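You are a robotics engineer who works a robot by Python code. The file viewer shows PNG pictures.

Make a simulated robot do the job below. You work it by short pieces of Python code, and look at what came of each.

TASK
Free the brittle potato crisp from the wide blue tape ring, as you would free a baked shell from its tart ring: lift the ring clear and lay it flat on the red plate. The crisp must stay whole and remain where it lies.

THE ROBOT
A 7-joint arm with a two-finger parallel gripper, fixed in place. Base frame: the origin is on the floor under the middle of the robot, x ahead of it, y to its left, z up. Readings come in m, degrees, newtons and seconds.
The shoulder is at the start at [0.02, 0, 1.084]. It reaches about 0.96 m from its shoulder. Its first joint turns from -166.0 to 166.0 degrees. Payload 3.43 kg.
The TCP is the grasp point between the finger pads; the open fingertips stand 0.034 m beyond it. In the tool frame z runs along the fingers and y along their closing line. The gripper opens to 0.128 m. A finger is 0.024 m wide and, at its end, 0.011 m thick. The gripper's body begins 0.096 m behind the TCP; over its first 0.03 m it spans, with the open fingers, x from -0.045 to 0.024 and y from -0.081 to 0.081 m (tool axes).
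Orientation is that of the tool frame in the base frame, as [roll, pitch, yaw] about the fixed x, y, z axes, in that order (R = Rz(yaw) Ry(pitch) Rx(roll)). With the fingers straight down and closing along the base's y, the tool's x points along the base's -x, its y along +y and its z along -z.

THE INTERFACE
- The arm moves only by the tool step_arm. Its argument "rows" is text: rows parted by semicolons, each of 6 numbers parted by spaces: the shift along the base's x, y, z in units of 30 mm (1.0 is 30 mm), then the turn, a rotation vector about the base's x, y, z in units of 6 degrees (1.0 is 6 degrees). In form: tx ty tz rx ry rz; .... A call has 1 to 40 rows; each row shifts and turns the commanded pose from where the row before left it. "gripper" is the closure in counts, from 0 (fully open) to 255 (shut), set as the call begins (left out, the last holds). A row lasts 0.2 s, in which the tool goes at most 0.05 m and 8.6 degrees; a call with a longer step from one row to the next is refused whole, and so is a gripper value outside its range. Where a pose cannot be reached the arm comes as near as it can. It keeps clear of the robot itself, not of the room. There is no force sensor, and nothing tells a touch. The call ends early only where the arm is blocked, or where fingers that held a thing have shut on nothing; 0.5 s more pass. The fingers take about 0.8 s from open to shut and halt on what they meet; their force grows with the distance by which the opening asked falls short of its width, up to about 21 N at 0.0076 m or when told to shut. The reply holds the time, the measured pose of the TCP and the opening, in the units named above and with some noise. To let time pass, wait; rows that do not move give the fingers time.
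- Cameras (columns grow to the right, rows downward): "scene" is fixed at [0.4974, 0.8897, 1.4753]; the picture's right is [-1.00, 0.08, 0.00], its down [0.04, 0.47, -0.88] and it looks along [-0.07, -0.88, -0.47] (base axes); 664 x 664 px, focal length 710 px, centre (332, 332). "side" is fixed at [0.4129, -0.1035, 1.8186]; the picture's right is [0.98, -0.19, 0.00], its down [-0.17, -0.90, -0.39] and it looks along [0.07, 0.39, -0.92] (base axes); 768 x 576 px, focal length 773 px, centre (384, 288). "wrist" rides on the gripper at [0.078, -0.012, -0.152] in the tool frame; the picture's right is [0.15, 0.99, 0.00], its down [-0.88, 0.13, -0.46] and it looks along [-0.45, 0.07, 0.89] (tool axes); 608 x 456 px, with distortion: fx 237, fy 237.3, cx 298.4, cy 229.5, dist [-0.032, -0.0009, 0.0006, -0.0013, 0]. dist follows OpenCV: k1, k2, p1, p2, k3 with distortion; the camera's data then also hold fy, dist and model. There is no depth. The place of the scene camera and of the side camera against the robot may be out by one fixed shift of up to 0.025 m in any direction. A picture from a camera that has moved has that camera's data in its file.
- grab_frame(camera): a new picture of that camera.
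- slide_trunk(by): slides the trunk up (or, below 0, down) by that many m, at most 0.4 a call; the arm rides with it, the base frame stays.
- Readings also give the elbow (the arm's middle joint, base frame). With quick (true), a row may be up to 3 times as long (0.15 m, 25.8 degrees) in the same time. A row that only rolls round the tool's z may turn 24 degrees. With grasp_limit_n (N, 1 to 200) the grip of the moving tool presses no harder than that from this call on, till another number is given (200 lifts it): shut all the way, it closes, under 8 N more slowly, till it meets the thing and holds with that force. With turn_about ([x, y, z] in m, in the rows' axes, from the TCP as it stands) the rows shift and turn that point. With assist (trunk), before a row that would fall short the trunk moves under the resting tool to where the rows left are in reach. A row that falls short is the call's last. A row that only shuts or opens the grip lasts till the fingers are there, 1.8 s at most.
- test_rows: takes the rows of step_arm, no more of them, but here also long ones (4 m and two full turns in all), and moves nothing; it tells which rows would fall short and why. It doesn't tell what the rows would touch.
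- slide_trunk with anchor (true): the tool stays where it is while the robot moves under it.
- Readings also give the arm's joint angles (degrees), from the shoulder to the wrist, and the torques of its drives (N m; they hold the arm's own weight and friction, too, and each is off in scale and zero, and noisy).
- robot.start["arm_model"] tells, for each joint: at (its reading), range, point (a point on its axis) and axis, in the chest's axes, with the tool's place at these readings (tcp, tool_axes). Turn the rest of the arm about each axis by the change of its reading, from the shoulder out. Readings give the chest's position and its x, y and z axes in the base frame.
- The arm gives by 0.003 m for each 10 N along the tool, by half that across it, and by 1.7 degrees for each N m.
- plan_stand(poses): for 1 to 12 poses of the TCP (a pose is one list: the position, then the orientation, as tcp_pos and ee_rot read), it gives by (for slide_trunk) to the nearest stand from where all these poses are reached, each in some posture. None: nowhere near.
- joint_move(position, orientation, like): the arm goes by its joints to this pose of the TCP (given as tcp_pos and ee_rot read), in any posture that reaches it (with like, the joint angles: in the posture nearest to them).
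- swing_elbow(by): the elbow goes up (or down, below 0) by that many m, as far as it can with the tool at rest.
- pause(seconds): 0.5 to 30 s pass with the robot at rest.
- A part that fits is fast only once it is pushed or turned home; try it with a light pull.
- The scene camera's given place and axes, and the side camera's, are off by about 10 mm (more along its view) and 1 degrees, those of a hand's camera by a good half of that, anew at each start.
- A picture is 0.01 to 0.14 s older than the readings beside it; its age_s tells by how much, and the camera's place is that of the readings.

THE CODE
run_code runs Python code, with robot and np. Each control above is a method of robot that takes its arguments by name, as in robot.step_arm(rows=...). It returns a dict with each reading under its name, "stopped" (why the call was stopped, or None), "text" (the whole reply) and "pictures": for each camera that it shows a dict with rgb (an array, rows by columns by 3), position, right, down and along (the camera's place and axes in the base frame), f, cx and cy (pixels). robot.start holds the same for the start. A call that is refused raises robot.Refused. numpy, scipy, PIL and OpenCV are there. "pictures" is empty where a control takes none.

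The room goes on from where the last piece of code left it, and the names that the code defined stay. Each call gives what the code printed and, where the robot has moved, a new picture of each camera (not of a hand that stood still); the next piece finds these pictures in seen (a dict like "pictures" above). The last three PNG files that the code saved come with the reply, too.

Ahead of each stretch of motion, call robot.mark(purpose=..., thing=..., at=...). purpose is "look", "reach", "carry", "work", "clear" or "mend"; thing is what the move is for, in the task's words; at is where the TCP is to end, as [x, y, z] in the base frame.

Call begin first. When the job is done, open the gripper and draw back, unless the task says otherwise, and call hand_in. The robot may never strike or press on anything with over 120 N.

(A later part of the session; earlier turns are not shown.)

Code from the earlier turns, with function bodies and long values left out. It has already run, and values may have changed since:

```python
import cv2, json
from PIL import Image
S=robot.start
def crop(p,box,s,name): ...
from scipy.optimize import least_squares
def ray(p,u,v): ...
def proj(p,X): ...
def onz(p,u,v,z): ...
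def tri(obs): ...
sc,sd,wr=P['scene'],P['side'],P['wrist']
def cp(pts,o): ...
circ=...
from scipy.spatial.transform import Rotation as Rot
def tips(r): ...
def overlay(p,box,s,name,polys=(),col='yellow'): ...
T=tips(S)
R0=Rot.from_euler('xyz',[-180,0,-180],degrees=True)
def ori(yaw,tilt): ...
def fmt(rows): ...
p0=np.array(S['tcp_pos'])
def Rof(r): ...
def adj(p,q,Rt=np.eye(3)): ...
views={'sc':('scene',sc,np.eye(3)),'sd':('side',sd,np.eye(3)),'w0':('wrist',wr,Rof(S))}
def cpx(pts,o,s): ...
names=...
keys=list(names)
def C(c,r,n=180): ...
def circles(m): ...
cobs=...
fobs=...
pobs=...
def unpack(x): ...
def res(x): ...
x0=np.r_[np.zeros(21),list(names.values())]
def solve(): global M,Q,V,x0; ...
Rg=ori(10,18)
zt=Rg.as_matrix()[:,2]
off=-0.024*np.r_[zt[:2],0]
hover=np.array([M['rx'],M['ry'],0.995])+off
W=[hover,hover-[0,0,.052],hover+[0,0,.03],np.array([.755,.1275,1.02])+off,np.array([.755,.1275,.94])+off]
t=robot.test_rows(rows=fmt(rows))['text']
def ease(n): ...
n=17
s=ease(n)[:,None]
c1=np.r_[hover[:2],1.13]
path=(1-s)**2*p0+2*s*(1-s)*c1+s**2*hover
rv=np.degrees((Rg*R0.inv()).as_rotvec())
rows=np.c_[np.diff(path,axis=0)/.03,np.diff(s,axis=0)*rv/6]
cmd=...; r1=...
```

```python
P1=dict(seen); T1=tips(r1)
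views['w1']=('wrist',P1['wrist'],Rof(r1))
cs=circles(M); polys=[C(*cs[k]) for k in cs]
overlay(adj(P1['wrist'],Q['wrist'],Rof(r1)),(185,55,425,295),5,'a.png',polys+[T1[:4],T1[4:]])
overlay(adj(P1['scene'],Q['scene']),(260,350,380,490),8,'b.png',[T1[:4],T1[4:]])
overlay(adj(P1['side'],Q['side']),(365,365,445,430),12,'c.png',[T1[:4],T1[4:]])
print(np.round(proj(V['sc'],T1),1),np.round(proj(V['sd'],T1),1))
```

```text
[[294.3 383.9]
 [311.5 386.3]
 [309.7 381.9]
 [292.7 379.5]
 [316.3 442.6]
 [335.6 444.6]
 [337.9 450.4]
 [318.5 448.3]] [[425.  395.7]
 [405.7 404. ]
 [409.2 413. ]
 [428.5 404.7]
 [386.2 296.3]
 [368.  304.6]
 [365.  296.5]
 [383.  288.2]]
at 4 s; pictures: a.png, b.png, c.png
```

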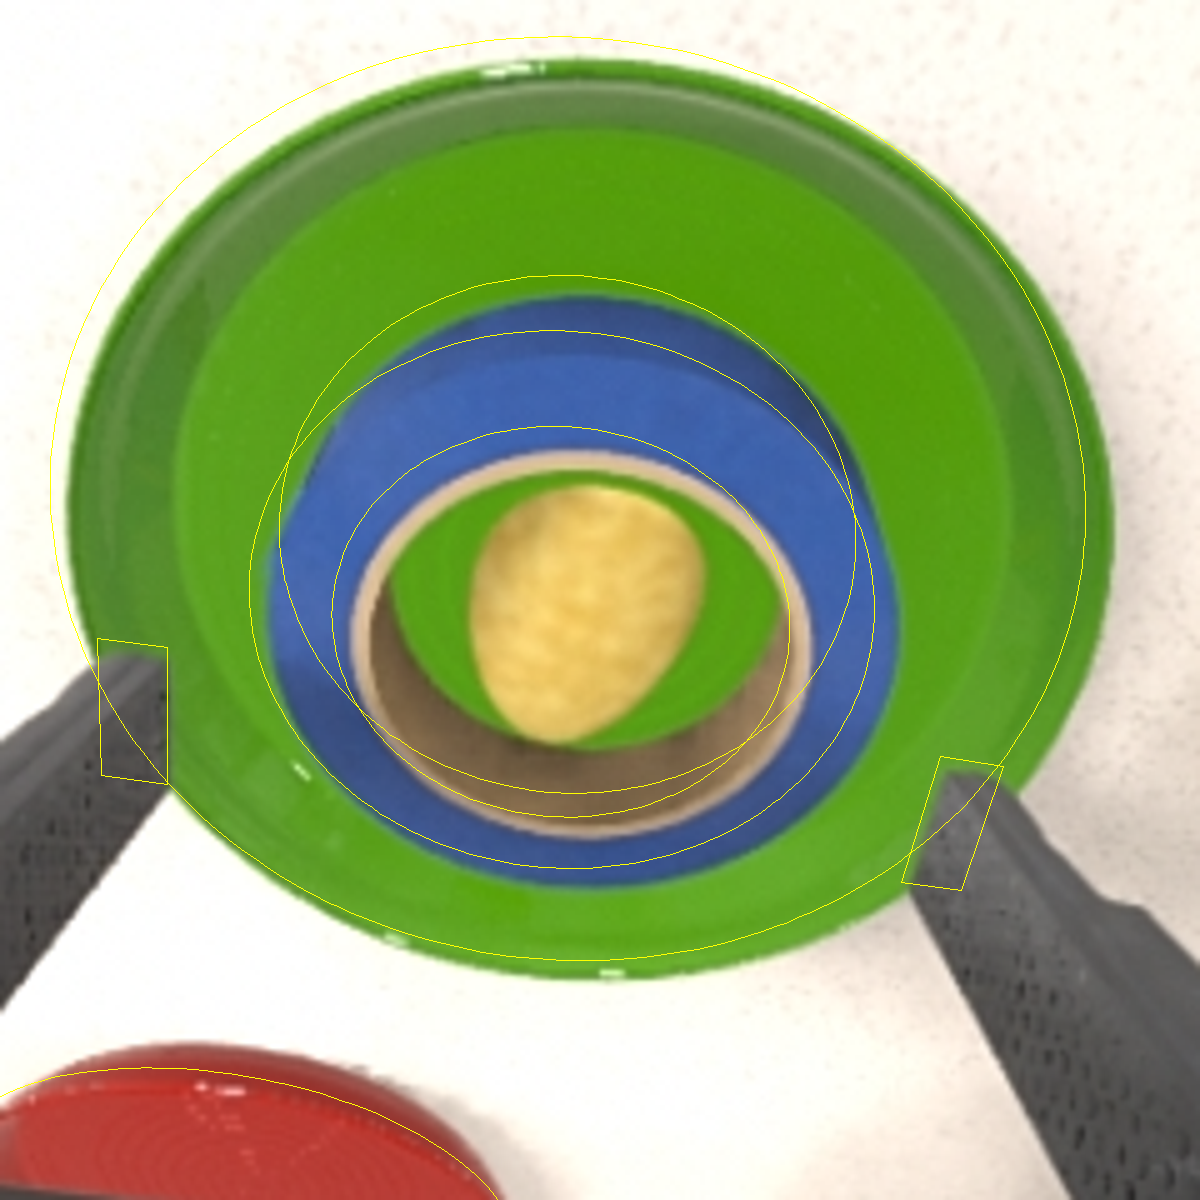

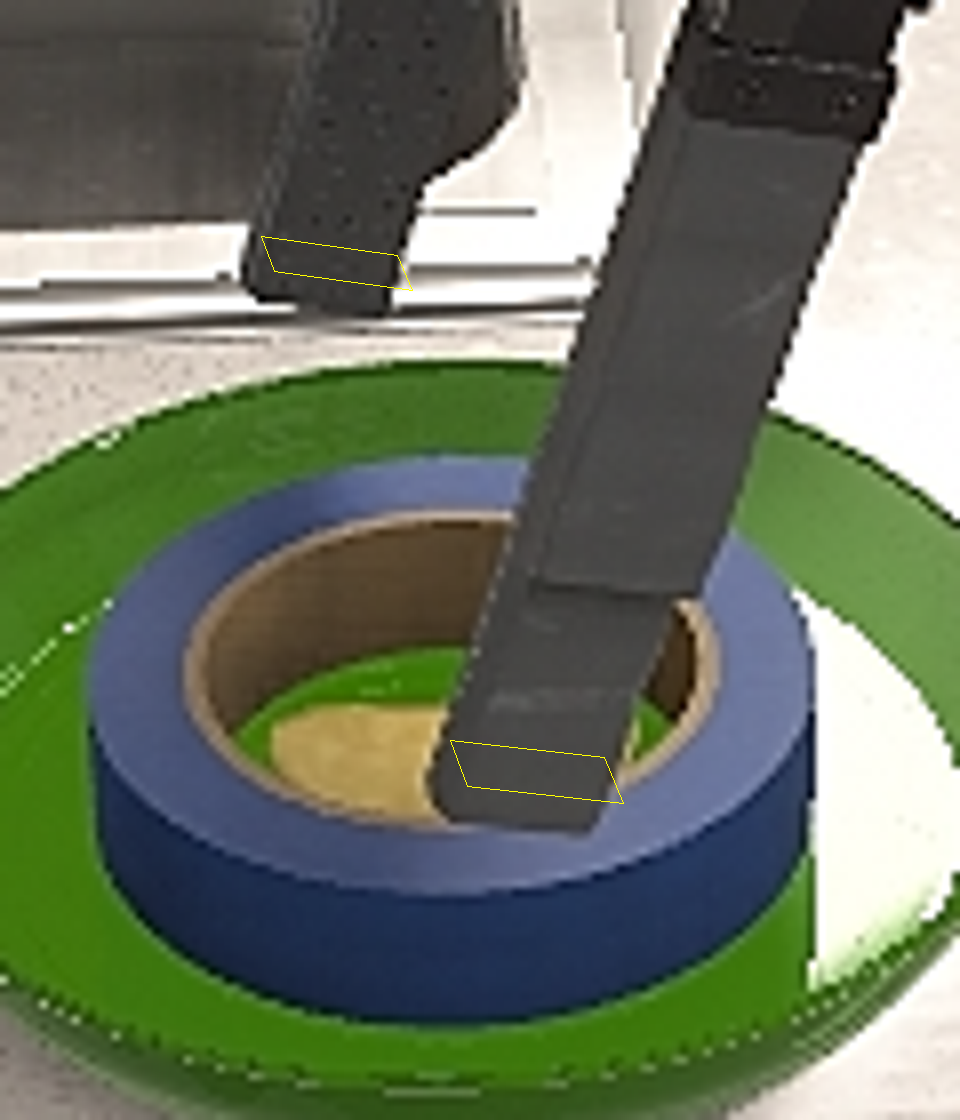

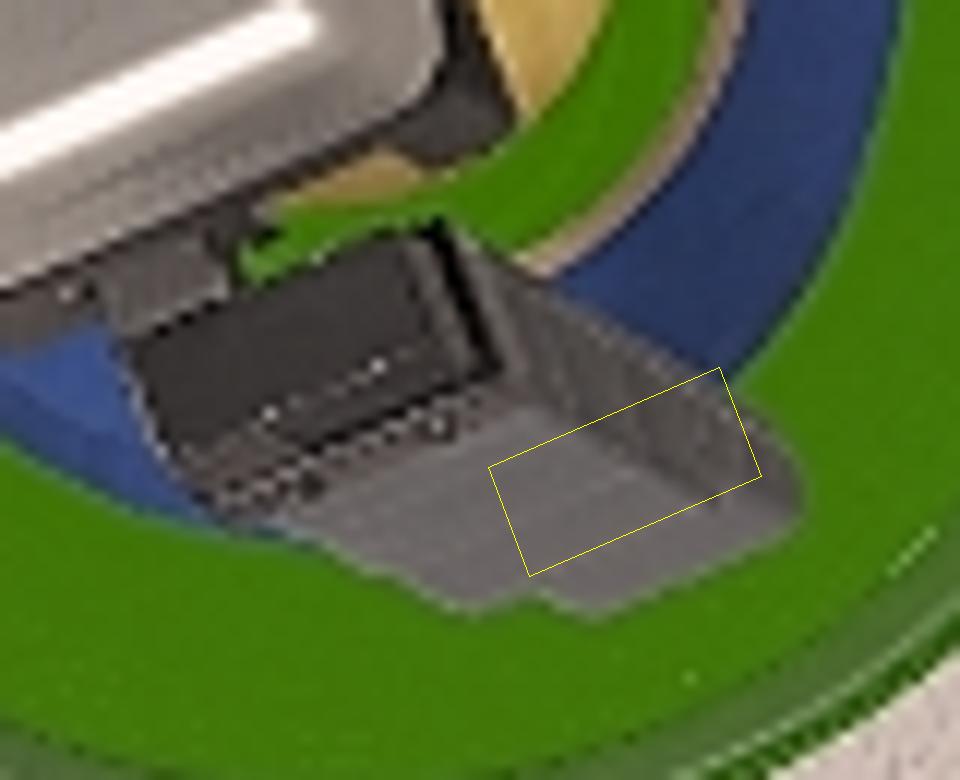

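```python
o=(185,55)
cobs+=[('w1','ringtop',cpx([(266,610),(900,635),(590,888),(575,354)],o,5)),('w1','core',cpx([(350,635),(813,655),(575,448),(590,839)],o,5)),
 ('w1','ringbot',cpx([(585,295)],o,5)),('w1','grim',cpx([(66,510),(1115,530),(580,57),(600,981)],o,5)),('w1','rrim',cpx([(180,1078)],o,5))]
fobs+=[('sc',T1[0],(260+255/8,350+300/8)),('sc',T1[1],(260+389/8,350+318/8)),('sc',T1[4],(260+428/8,350+776/8)),
 ('sc',(T1[6]+T1[7])/2,(260+520/8,350+827/8)),
 ('sd',T1[0],(365+778/12,365+425/12)),('sd',(T1[2]+T1[3])/2,(365+698/12,365+573/12)),
 ('w1',T1[0],(185+168/5,55+794/5)),('w1',T1[1],(185+169/5,55+660/5)),('w1',T1[4],(185+909/5,55+895/5)),('w1',T1[5],(185+946/5,55+770/5))]
solve()
for r,p in ((S,wr),(r1,P1['wrist'])):
    R=Rof(r); print(np.round(R.T@(p['position']-r['tcp_pos']),4),np.round(R.T@p['along'],4))
cs=circles(M); polys=[C(*cs[k]) for k in cs]
g=np.array([M['rx'],M['ry'],M['rz']-M['rh']+0.005+0.012*np.sin(np.radians(18))+0.034*np.cos(np.radians(18))])+off
print(g)
Tg=tips(dict(r1,tcp_pos=g))
overlay(V['w1'],(185,55,425,295),5,'a.png',polys+[T1[:4],T1[4:],Tg[:4],Tg[4:],C((M['gx'],M['gy'],M['rz']-M['rh']),.08)])
overlay(V['sc'],(20,350,400,510),4,'b.png',polys+[Tg[:4],Tg[4:]]+[C((M['px'],M['py'],M['rz']-M['rh']),.08)])
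overlay(V['sd'],(305,265,700,445),4,'c.png',polys+[Tg[:4],Tg[4:]]+[C((M['px'],M['py'],M['rz']-M['rh']),.08)])
```

```text
cost 28.858857969379308 119 max 2.088608579446064
scene [ 0.0109 -0.0177 -0.0132] [ 0.44 -0.48  0.66]
side [-0.0026 -0.0051 -0.0128] [-0.25 -0.68  0.47]
wrist [0.0004 0.0009 0.004 ] [ 0.11 -0.28 -0.09]
{'rx': (0.4809, 0.0003), 'ry': (0.1607, 0.0003), 'rz': (0.9387, 0.0005), 'ro': (0.0561, 0.0002), 'rc': (0.0414, 0.0002), 'rh': (0.0247, 0.0007), 'gx': (0.4812, 0.0004), 'gy': (0.161, 0.0003), 'gz': (0.933, 0.0005), 'gr': (0.0927, 0.0002), 'px': (0.7381, 0.0007), 'py': (0.1301, 0.0007), 'pf': (0.9092, 0.0015), 'sx': (0.4293, 0.0009), 'sy': (0.3508, 0.0011), 'sz': (0.9399, 0.0014)}
[ 0.078  -0.0108 -0.1531] [-0.4503  0.0677  0.8903]
[ 0.0766 -0.0106 -0.1545] [-0.4512  0.0712  0.8896]
[0.47362696 0.15944407 0.95510464]
at 4 s; pictures: a.png, b.png, c.png
```

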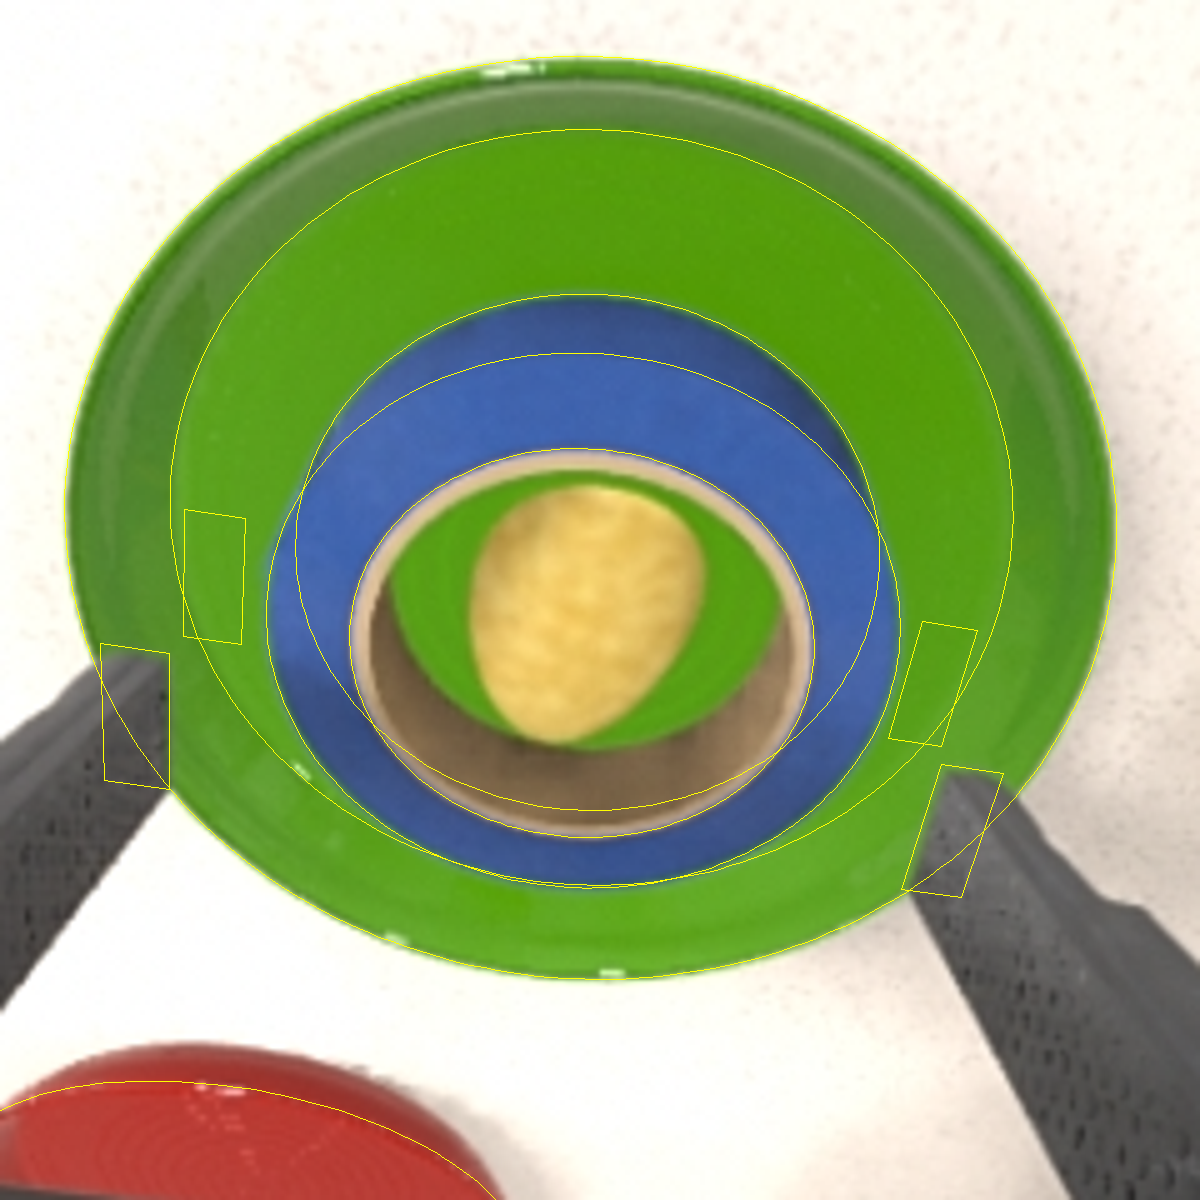

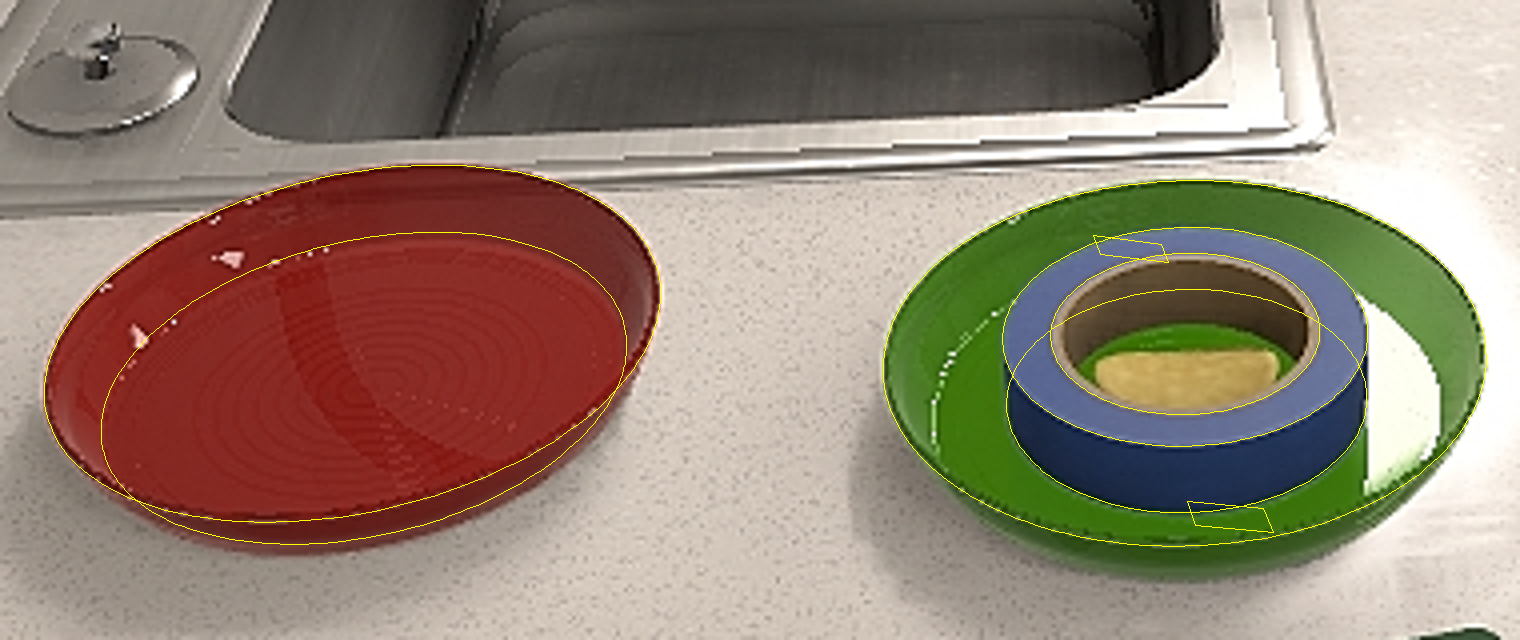

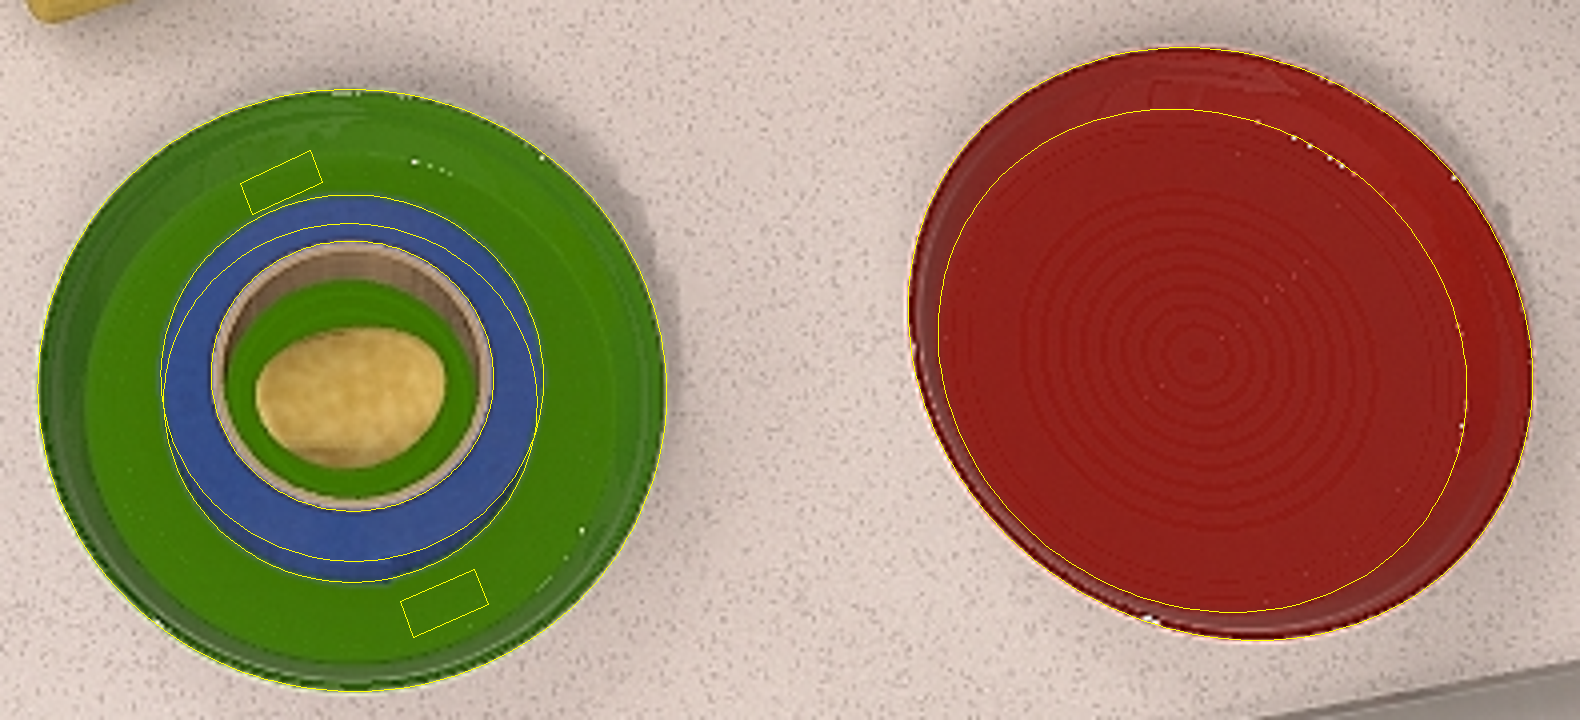

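```python
def go(path,**k):
    global cmd
    path=np.vstack([cmd,path]); rows=np.c_[np.diff(path,axis=0)/.03,np.zeros((len(path)-1,3))]
    r=robot.step_arm(rows=fmt(rows),**k); cmd=path[-1].copy(); print(r['text'],r['stopped'],cmd); return r
g=np.array([0.4736,0.1592,0.954])
s=ease(5)[1:,None]; sx=np.minimum(1,s*2)
path=cmd+(g-cmd)*np.c_[sx,sx,s]
robot.mark(purpose='reach',thing='blue tape ring',at=g.tolist())
r2=go(path)
```

```text
t: 5.2
tcp_pos: [0.475, 0.159, 0.9538]
ee_rot: [-179.9, 17.8, -169.9]
grip_width: 0.1282
joint angles: [-24.7, 16.5, -4.0, 119.4, -5.1, 26.8, 15.2]
joint torques: [0.51, -16.72, -0.83, -8.5, -0.05, -0.41, -0.2]
elbow: [0.1452, 0.0539, 1.4193]
joints allow a turn about the tool's z of: [220.0, -240.0]
trunk travel left (down, up): [-0.148, 0.176]
chest position: [0.0016, -0.0009, 1.0841]
chest axes: [[1.0, 0.0, 0.0], [0.0, 1.0, 0.0], [0.0, 0.0, 1.0]] None [0.4736 0.1592 0.954 ]
at 5 s; pictures: scene, wrist, side
```

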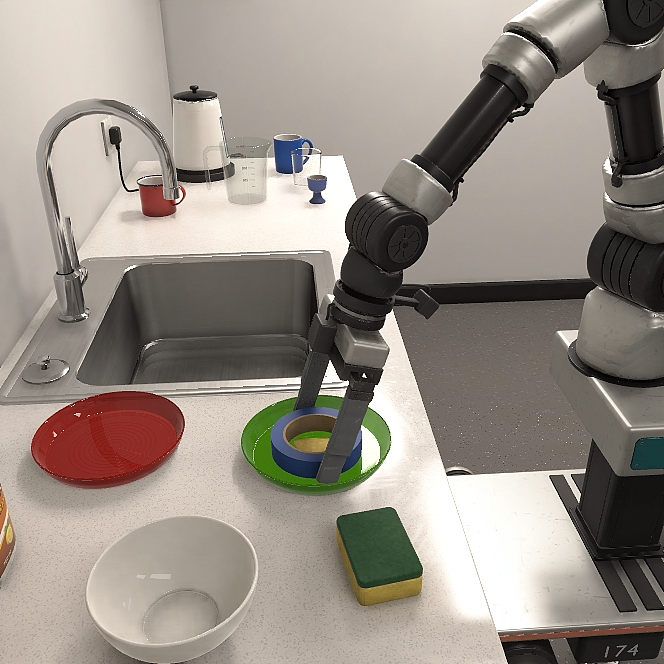

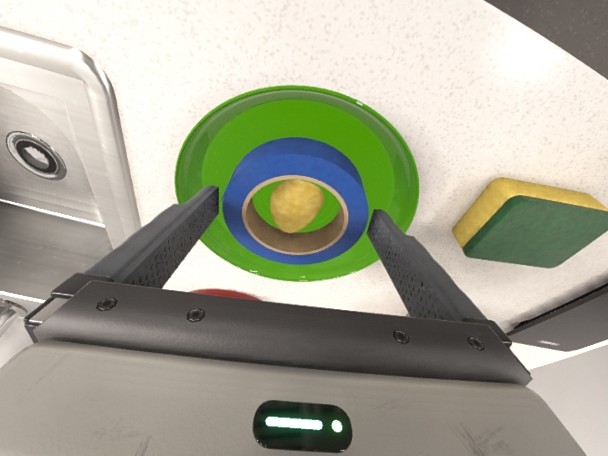

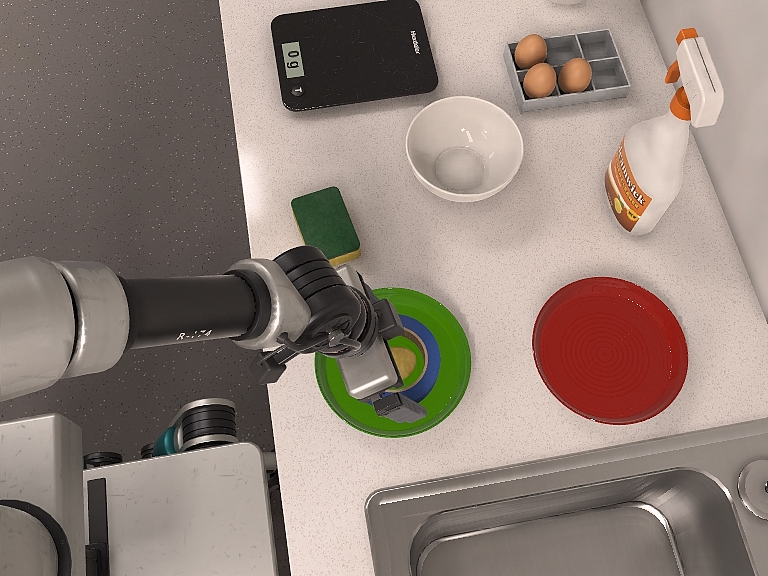

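```python
P2=dict(seen)
r3=robot.step_arm(rows='0 0 0 0 0 0',gripper=255,grasp_limit_n=14); print(r3['text'],r3['stopped'])
w=robot.grab_frame(camera='wrist')['pictures']['wrist']
overlay(adj(w,Q['wrist'],Rof(r3)),(170,75,430,295),4,'a.png',polys)
crop(robot.grab_frame(camera='scene')['pictures']['scene'],(230,380,400,510),6,'b.png')
```

```text
t: 6.2
tcp_pos: [0.475, 0.159, 0.9537]
ee_rot: [-179.9, 17.8, -169.9]
grip_width: 0.1096
joint angles: [-24.7, 16.5, -4.0, 119.4, -5.1, 26.8, 15.2]
joint torques: [0.89, -17.39, -0.81, -8.98, 0.09, -0.39, -0.23]
elbow: [0.1452, 0.0539, 1.4193]
joints allow a turn about the tool's z of: [220.0, -240.0]
trunk travel left (down, up): [-0.148, 0.176]
chest position: [0.0016, -0.0009, 1.0841]
chest axes: [[1.0, 0.0, 0.0], [0.0, 1.0, 0.0], [0.0, 0.0, 1.0]] None
at 6 s; pictures: scene, wrist, side, a.png, b.png
```

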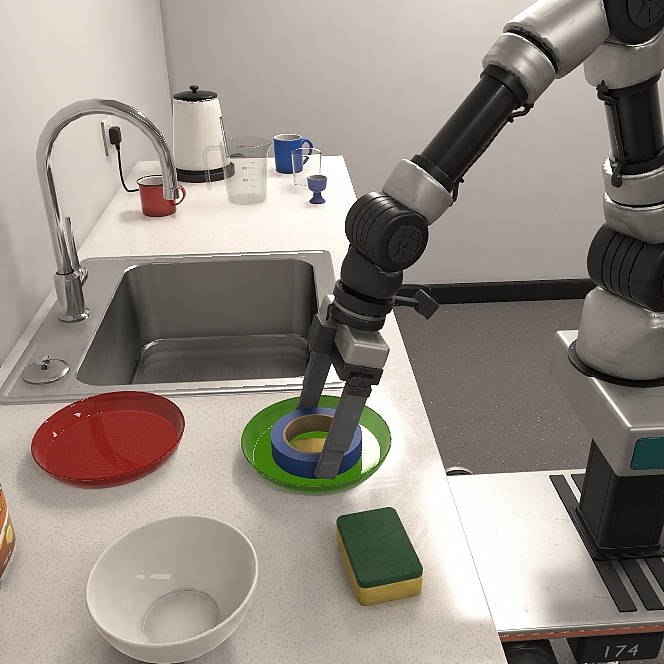

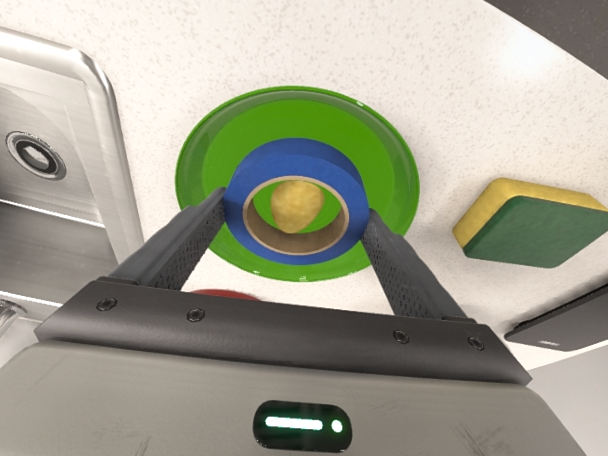

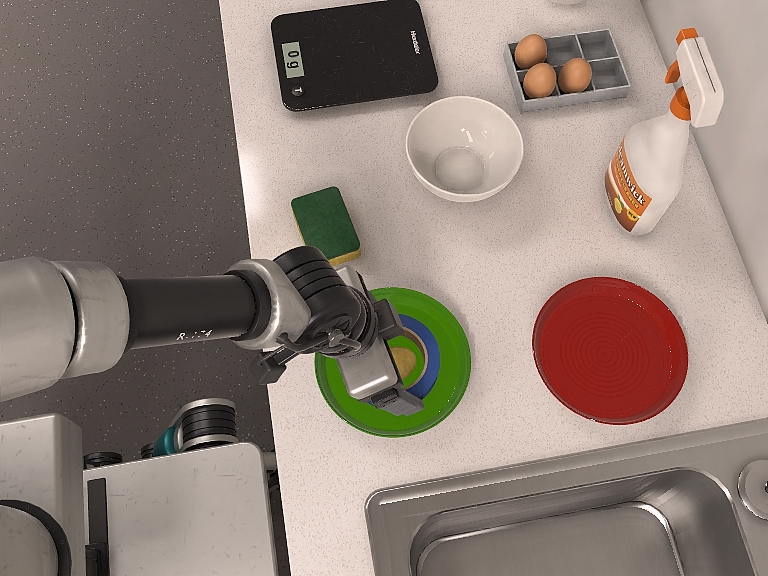

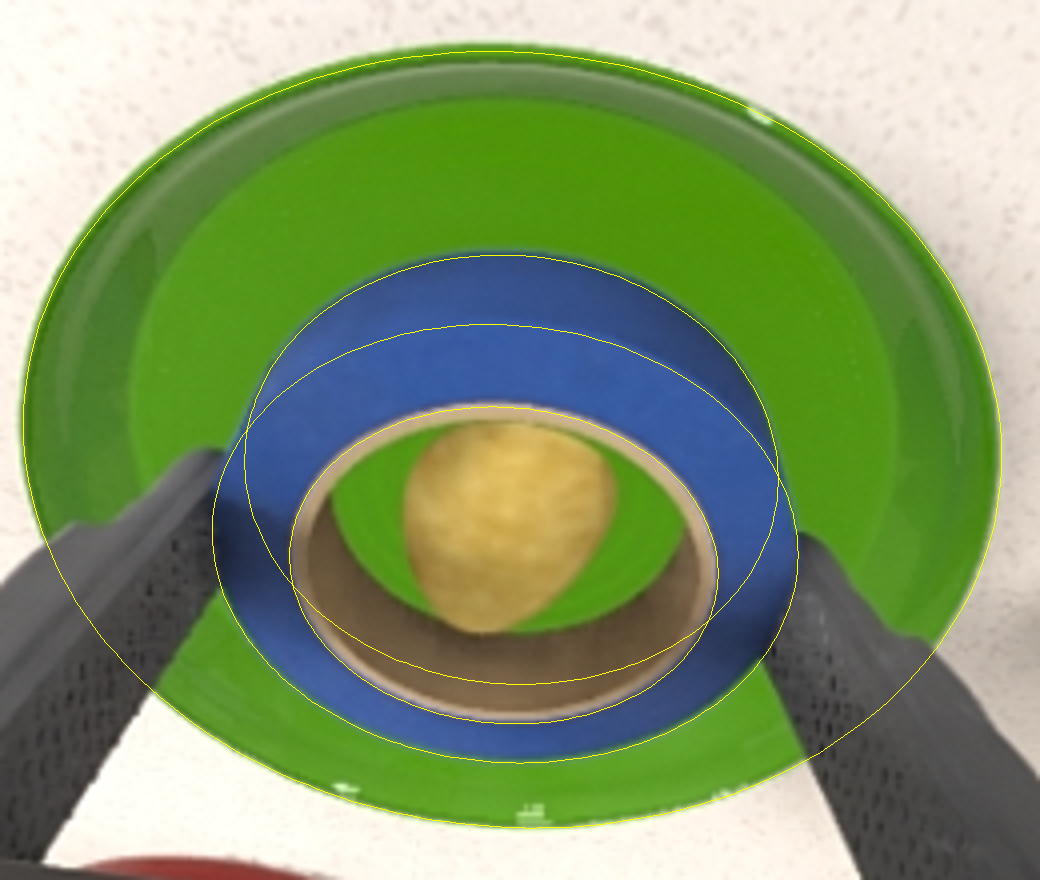

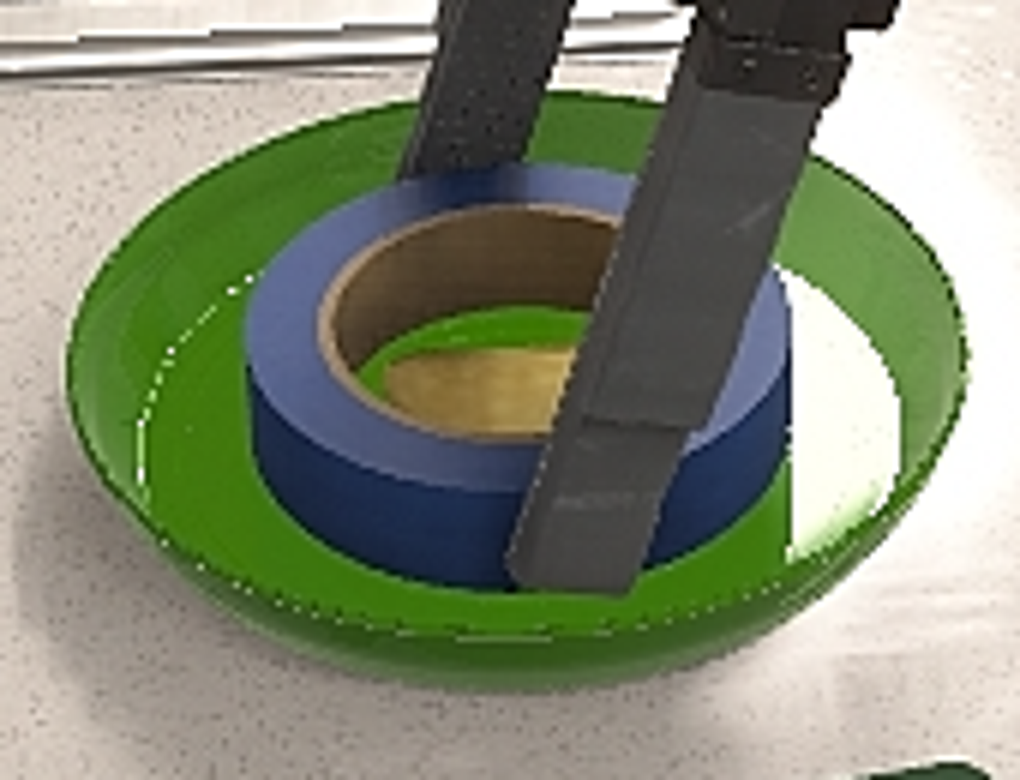

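```python
P3=dict(seen)
place=g+np.array([M['px']-M['rx'],M['py']-M['ry'],0]); print(place)
robot.mark(purpose='carry',thing='blue tape ring',at=place.tolist())
r4=go(cmd+ease(7)[1:,None]*np.array([0,0,0.055]))
```

```text
[0.73078632 0.12859175 0.954     ]
t: 8.0
tcp_pos: [0.4724, 0.1582, 1.009]
ee_rot: [-180.0, 17.7, -170.0]
grip_width: 0.1096
joint angles: [-24.5, 11.1, -3.6, 116.1, -4.7, 35.5, 14.4]
joint torques: [0.66, -17.44, -0.68, -10.54, -0.12, -0.37, -0.2]
elbow: [0.1208, 0.0419, 1.4297]
joints allow a turn about the tool's z of: [210.0, -230.0]
trunk travel left (down, up): [-0.148, 0.176]
chest position: [0.0016, -0.0009, 1.0841]
chest axes: [[1.0, 0.0, 0.0], [0.0, 1.0, 0.0], [0.0, 0.0, 1.0]] None [0.4736 0.1592 1.009 ]
at 8 s; pictures: scene, wrist, side
```

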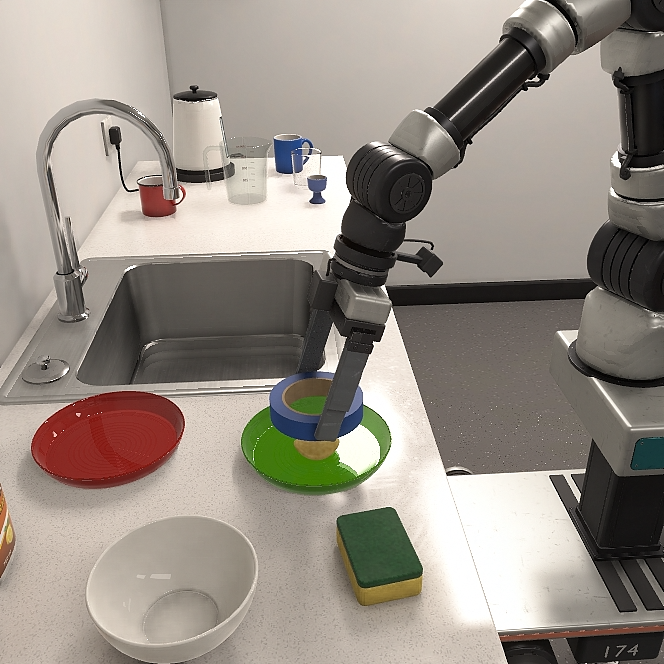

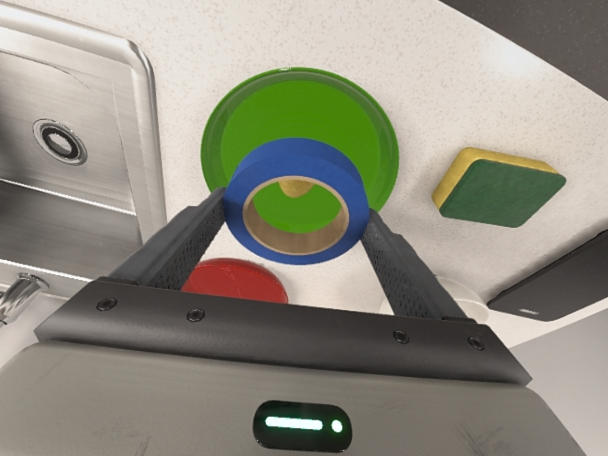

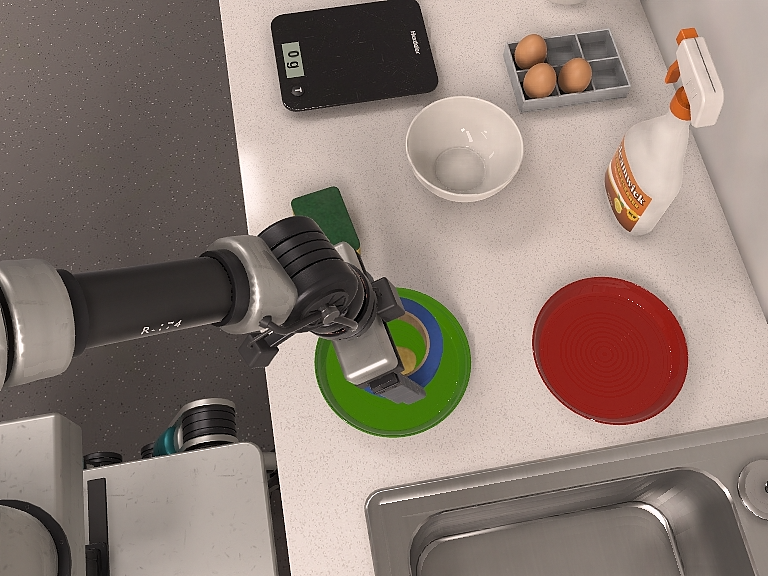

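```python
tgt=place+[0.001,0,0.012]
sxy=np.r_[ease(12)[1:],[1]*3]; sz=np.r_[[0]*9,ease(6)[1:]]
path=cmd+(tgt-cmd)*np.c_[sxy,sxy,sz]
pp=np.vstack([cmd,path]); t=robot.test_rows(rows=fmt(np.c_[np.diff(pp,axis=0)/.03,np.zeros((len(path),3))]))['text']; print(t)
if 'every row' in t: r5=go(path)
```

```text
every row is in reach
t: 11.3
tcp_pos: [0.733, 0.1295, 0.9654]
ee_rot: [-179.8, 18.1, -169.9]
grip_width: 0.1096
joint angles: [-11.2, 51.3, -1.8, 57.3, 1.4, 53.4, -0.4]
joint torques: [0.88, -30.97, -0.73, -11.31, 0.03, -0.49, -0.24]
elbow: [0.3161, 0.0598, 1.282]
joints allow a turn about the tool's z of: [190.0, -190.0]
trunk travel left (down, up): [-0.148, 0.176]
chest position: [0.0017, -0.0009, 1.0841]
chest axes: [[1.0, 0.0, -0.0001], [0.0, 1.0, 0.0], [0.0001, 0.0, 1.0]] None [0.73178632 0.12859175 0.966     ]
at 11 s; pictures: scene, wrist, side
```

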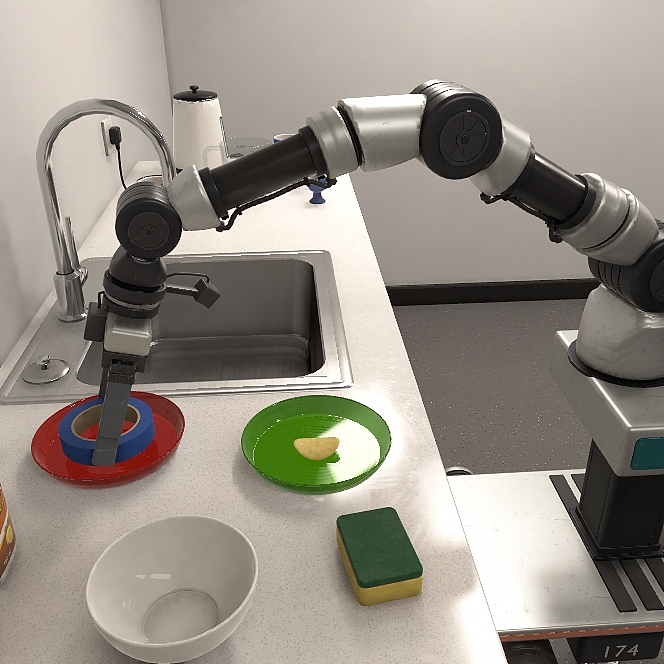

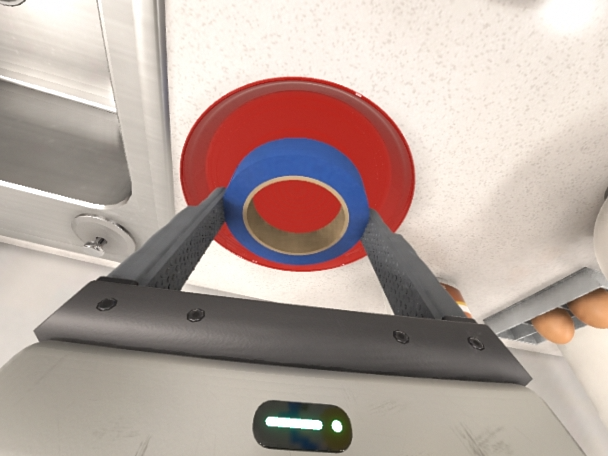

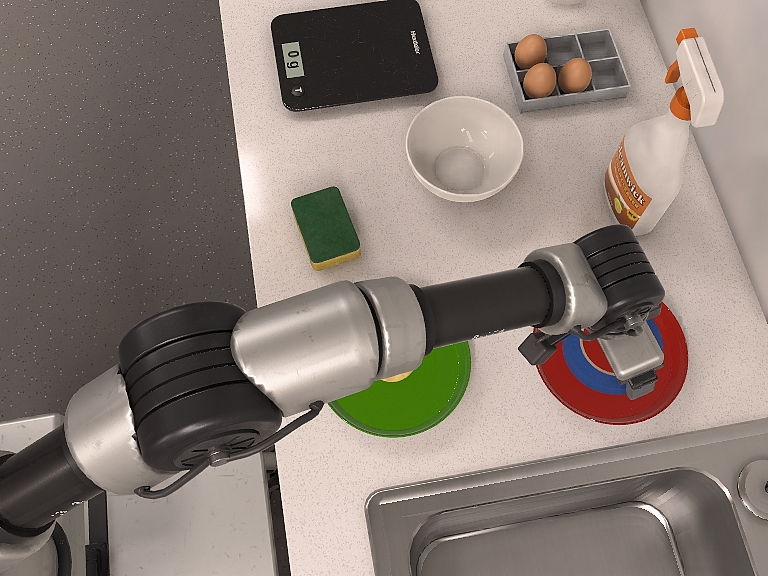

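```python
def rimfit(p,r,col):
    a=p['rgb'].astype(float); c=a[...,col]; o=a[...,2] if col==1 else a[...,1]
    m=((c-o)>35)&(c>1.5*o)
    if col==1: m&=(c>a[...,0])
    n,l,st,_=cv2.connectedComponentsWithStats(cv2.morphologyEx(m.astype(np.uint8),cv2.MORPH_CLOSE,np.ones((9,9),np.uint8)))
    ys,xs=np.nonzero(m&(np.abs(np.arange(608)-298)[None]<130)&((np.arange(456)<284)&(np.arange(456)>60))[:,None])
    h=cv2.convexHull(np.c_[xs,ys].astype(np.int32))[:,0]+0.5
    v=adj(p,Q['wrist'],Rof(r))
    f=least_squares(lambda q:[np.linalg.norm(onz(v,u,w,q[2])[:2]-q[:2])-M['gr'] for u,w in h],[*r['tcp_pos'][:2],.933],loss='soft_l1',f_scale=.0005)
    return f.x,f.x-r['tcp_pos'],np.std(f.fun)
print(rimfit(P3['wrist'],r3,1)); print(rimfit(seen['wrist'],r5,0))
overlay(adj(seen['wrist'],Q['wrist'],Rof(r5)),(170,65,430,285),4,'a.png',[C((M['px'],M['py'],M['gz']),M['gr']),C((M['px'],M['py'],M['rz']-M['rh']),.08)])
```

```text
(array([0.48065515, 0.16033728, 0.93312931]), array([ 0.00565515,  0.00133728, -0.02057069]), np.float64(0.00030369026682309353))
(array([0.73856565, 0.1284627 , 0.93323358]), array([ 0.00556565, -0.0010373 , -0.03216642]), np.float64(0.000336159976534805))
at 11 s; pictures: a.png
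```

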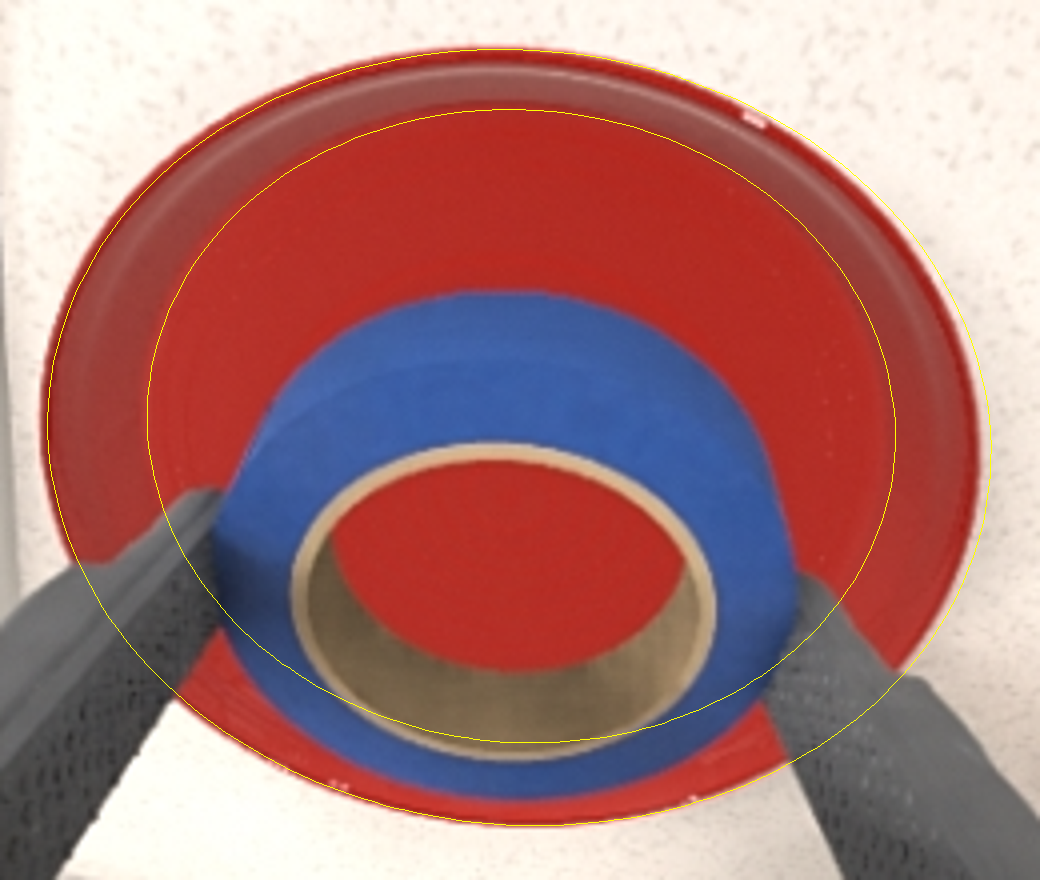

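```python
place=cmd+[0,-0.002,-0.0123]
robot.mark(purpose='carry',thing='blue tape ring',at=place.tolist())
r6=go(cmd+ease(4)[1:,None]*(place-cmd))
print(rimfit(robot.grab_frame(camera='wrist')['pictures']['wrist'],r6,0))
```

```text
t: 12.3
tcp_pos: [0.7333, 0.1264, 0.9541]
ee_rot: [-179.7, 18.0, -169.8]
grip_width: 0.1096
joint angles: [-11.0, 51.6, -1.7, 58.5, 1.4, 51.9, -0.6]
joint torques: [0.72, -29.4, -0.63, -11.09, 0.11, -0.44, -0.2]
elbow: [0.3171, 0.0596, 1.2797]
joints allow a turn about the tool's z of: [190.0, -190.0]
trunk travel left (down, up): [-0.148, 0.176]
chest position: [0.0016, -0.0009, 1.0841]
chest axes: [[1.0, 0.0, 0.0], [0.0, 1.0, 0.0], [0.0, 0.0, 1.0]] None [0.73178632 0.12659175 0.9537    ]
(array([0.73764607, 0.12781961, 0.93331639]), array([ 0.00434607,  0.00141961, -0.02078361]), np.float64(0.00032505690301701186))
at 12 s; pictures: scene, wrist, side
```

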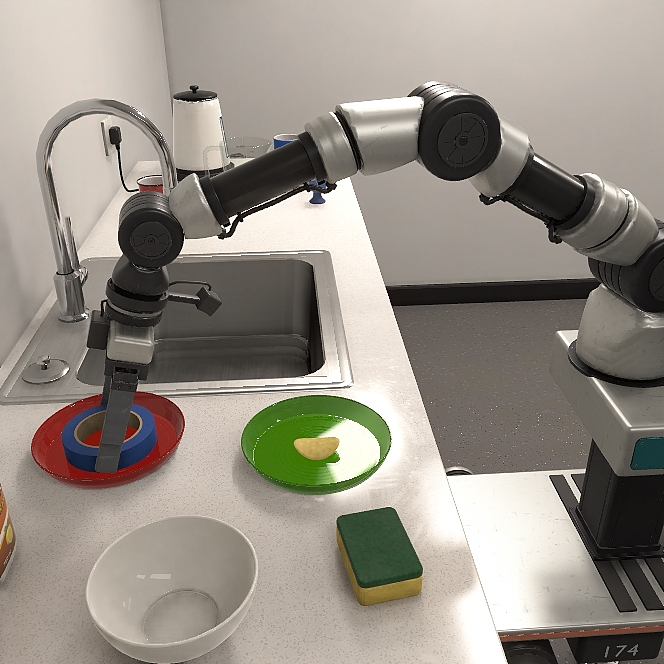

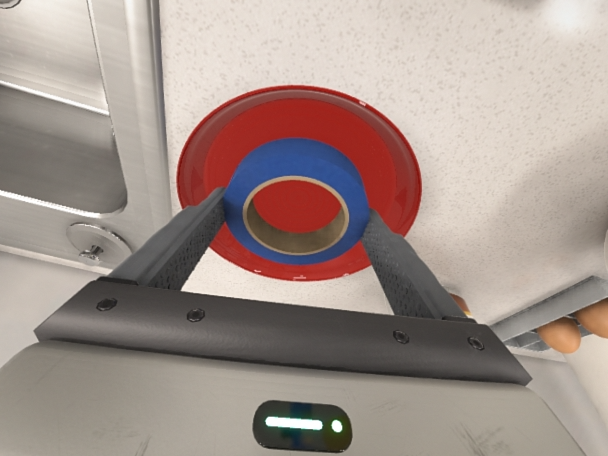

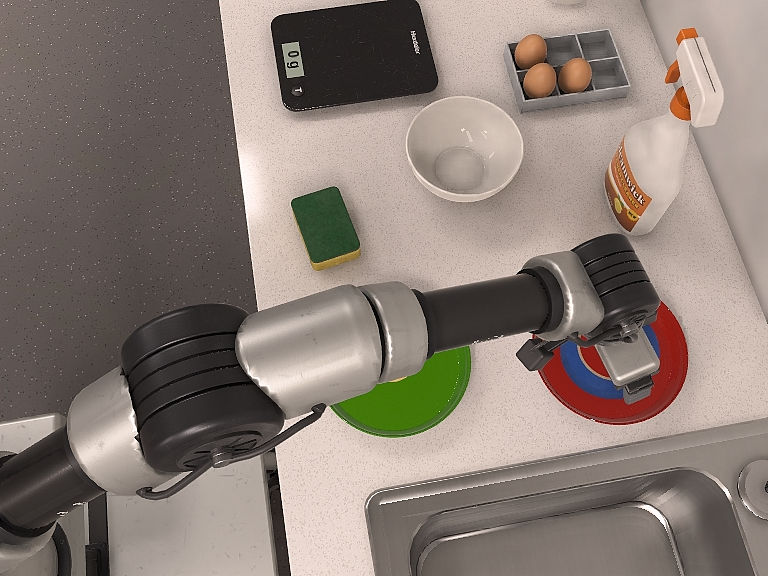

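```python
end=cmd+[-0.09,-0.0,0.14]
s=ease(9)[1:,None]; a=cmd.copy(); b=a+[0,0,.06]; c=a+[0,0,.11]
path=(1-s)**3*a+3*s*(1-s)**2*b+3*s*s*(1-s)*c+s**3*end
pp=np.vstack([cmd,path]); t=robot.test_rows(rows=fmt(np.c_[np.diff(pp,axis=0)/.03,np.zeros((len(path),3))]))['text']; print(t)
robot.mark(purpose='clear',thing='blue tape ring',at=end.tolist())
r7=robot.step_arm(rows='0 0 0 0 0 0',gripper=0); print(r7['grip_width'])
if r7['grip_width']>0.125 and 'every row' in t: r8=go(path)
f=robot.grab_frame(camera='scene')['pictures']['scene']
both=np.vstack([sc['rgb'][380:505,20:400],f['rgb'][380:505,20:400]])
Image.fromarray(both).resize((1520,1000),Image.BICUBIC).save('a.png')
```

```text
every row is in reach
0.1276
t: 15.2
tcp_pos: [0.6419, 0.1254, 1.0938]
ee_rot: [-179.7, 18.0, -170.0]
grip_width: 0.1276
joint angles: [-13.0, 29.3, -1.9, 74.5, 0.4, 58.1, 1.3]
joint torques: [0.81, -23.56, -0.87, -11.43, 0.03, -0.33, -0.22]
elbow: [0.2214, 0.0448, 1.3803]
joints allow a turn about the tool's z of: [190.0, -190.0]
trunk travel left (down, up): [-0.148, 0.176]
chest position: [0.0017, -0.0009, 1.0841]
chest axes: [[1.0, 0.0, -0.0001], [0.0, 1.0, 0.0], [0.0001, 0.0, 1.0]] None [0.64178632 0.12659175 1.0937    ]
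at 15 s; pictures: scene, wrist, side, a.png
```

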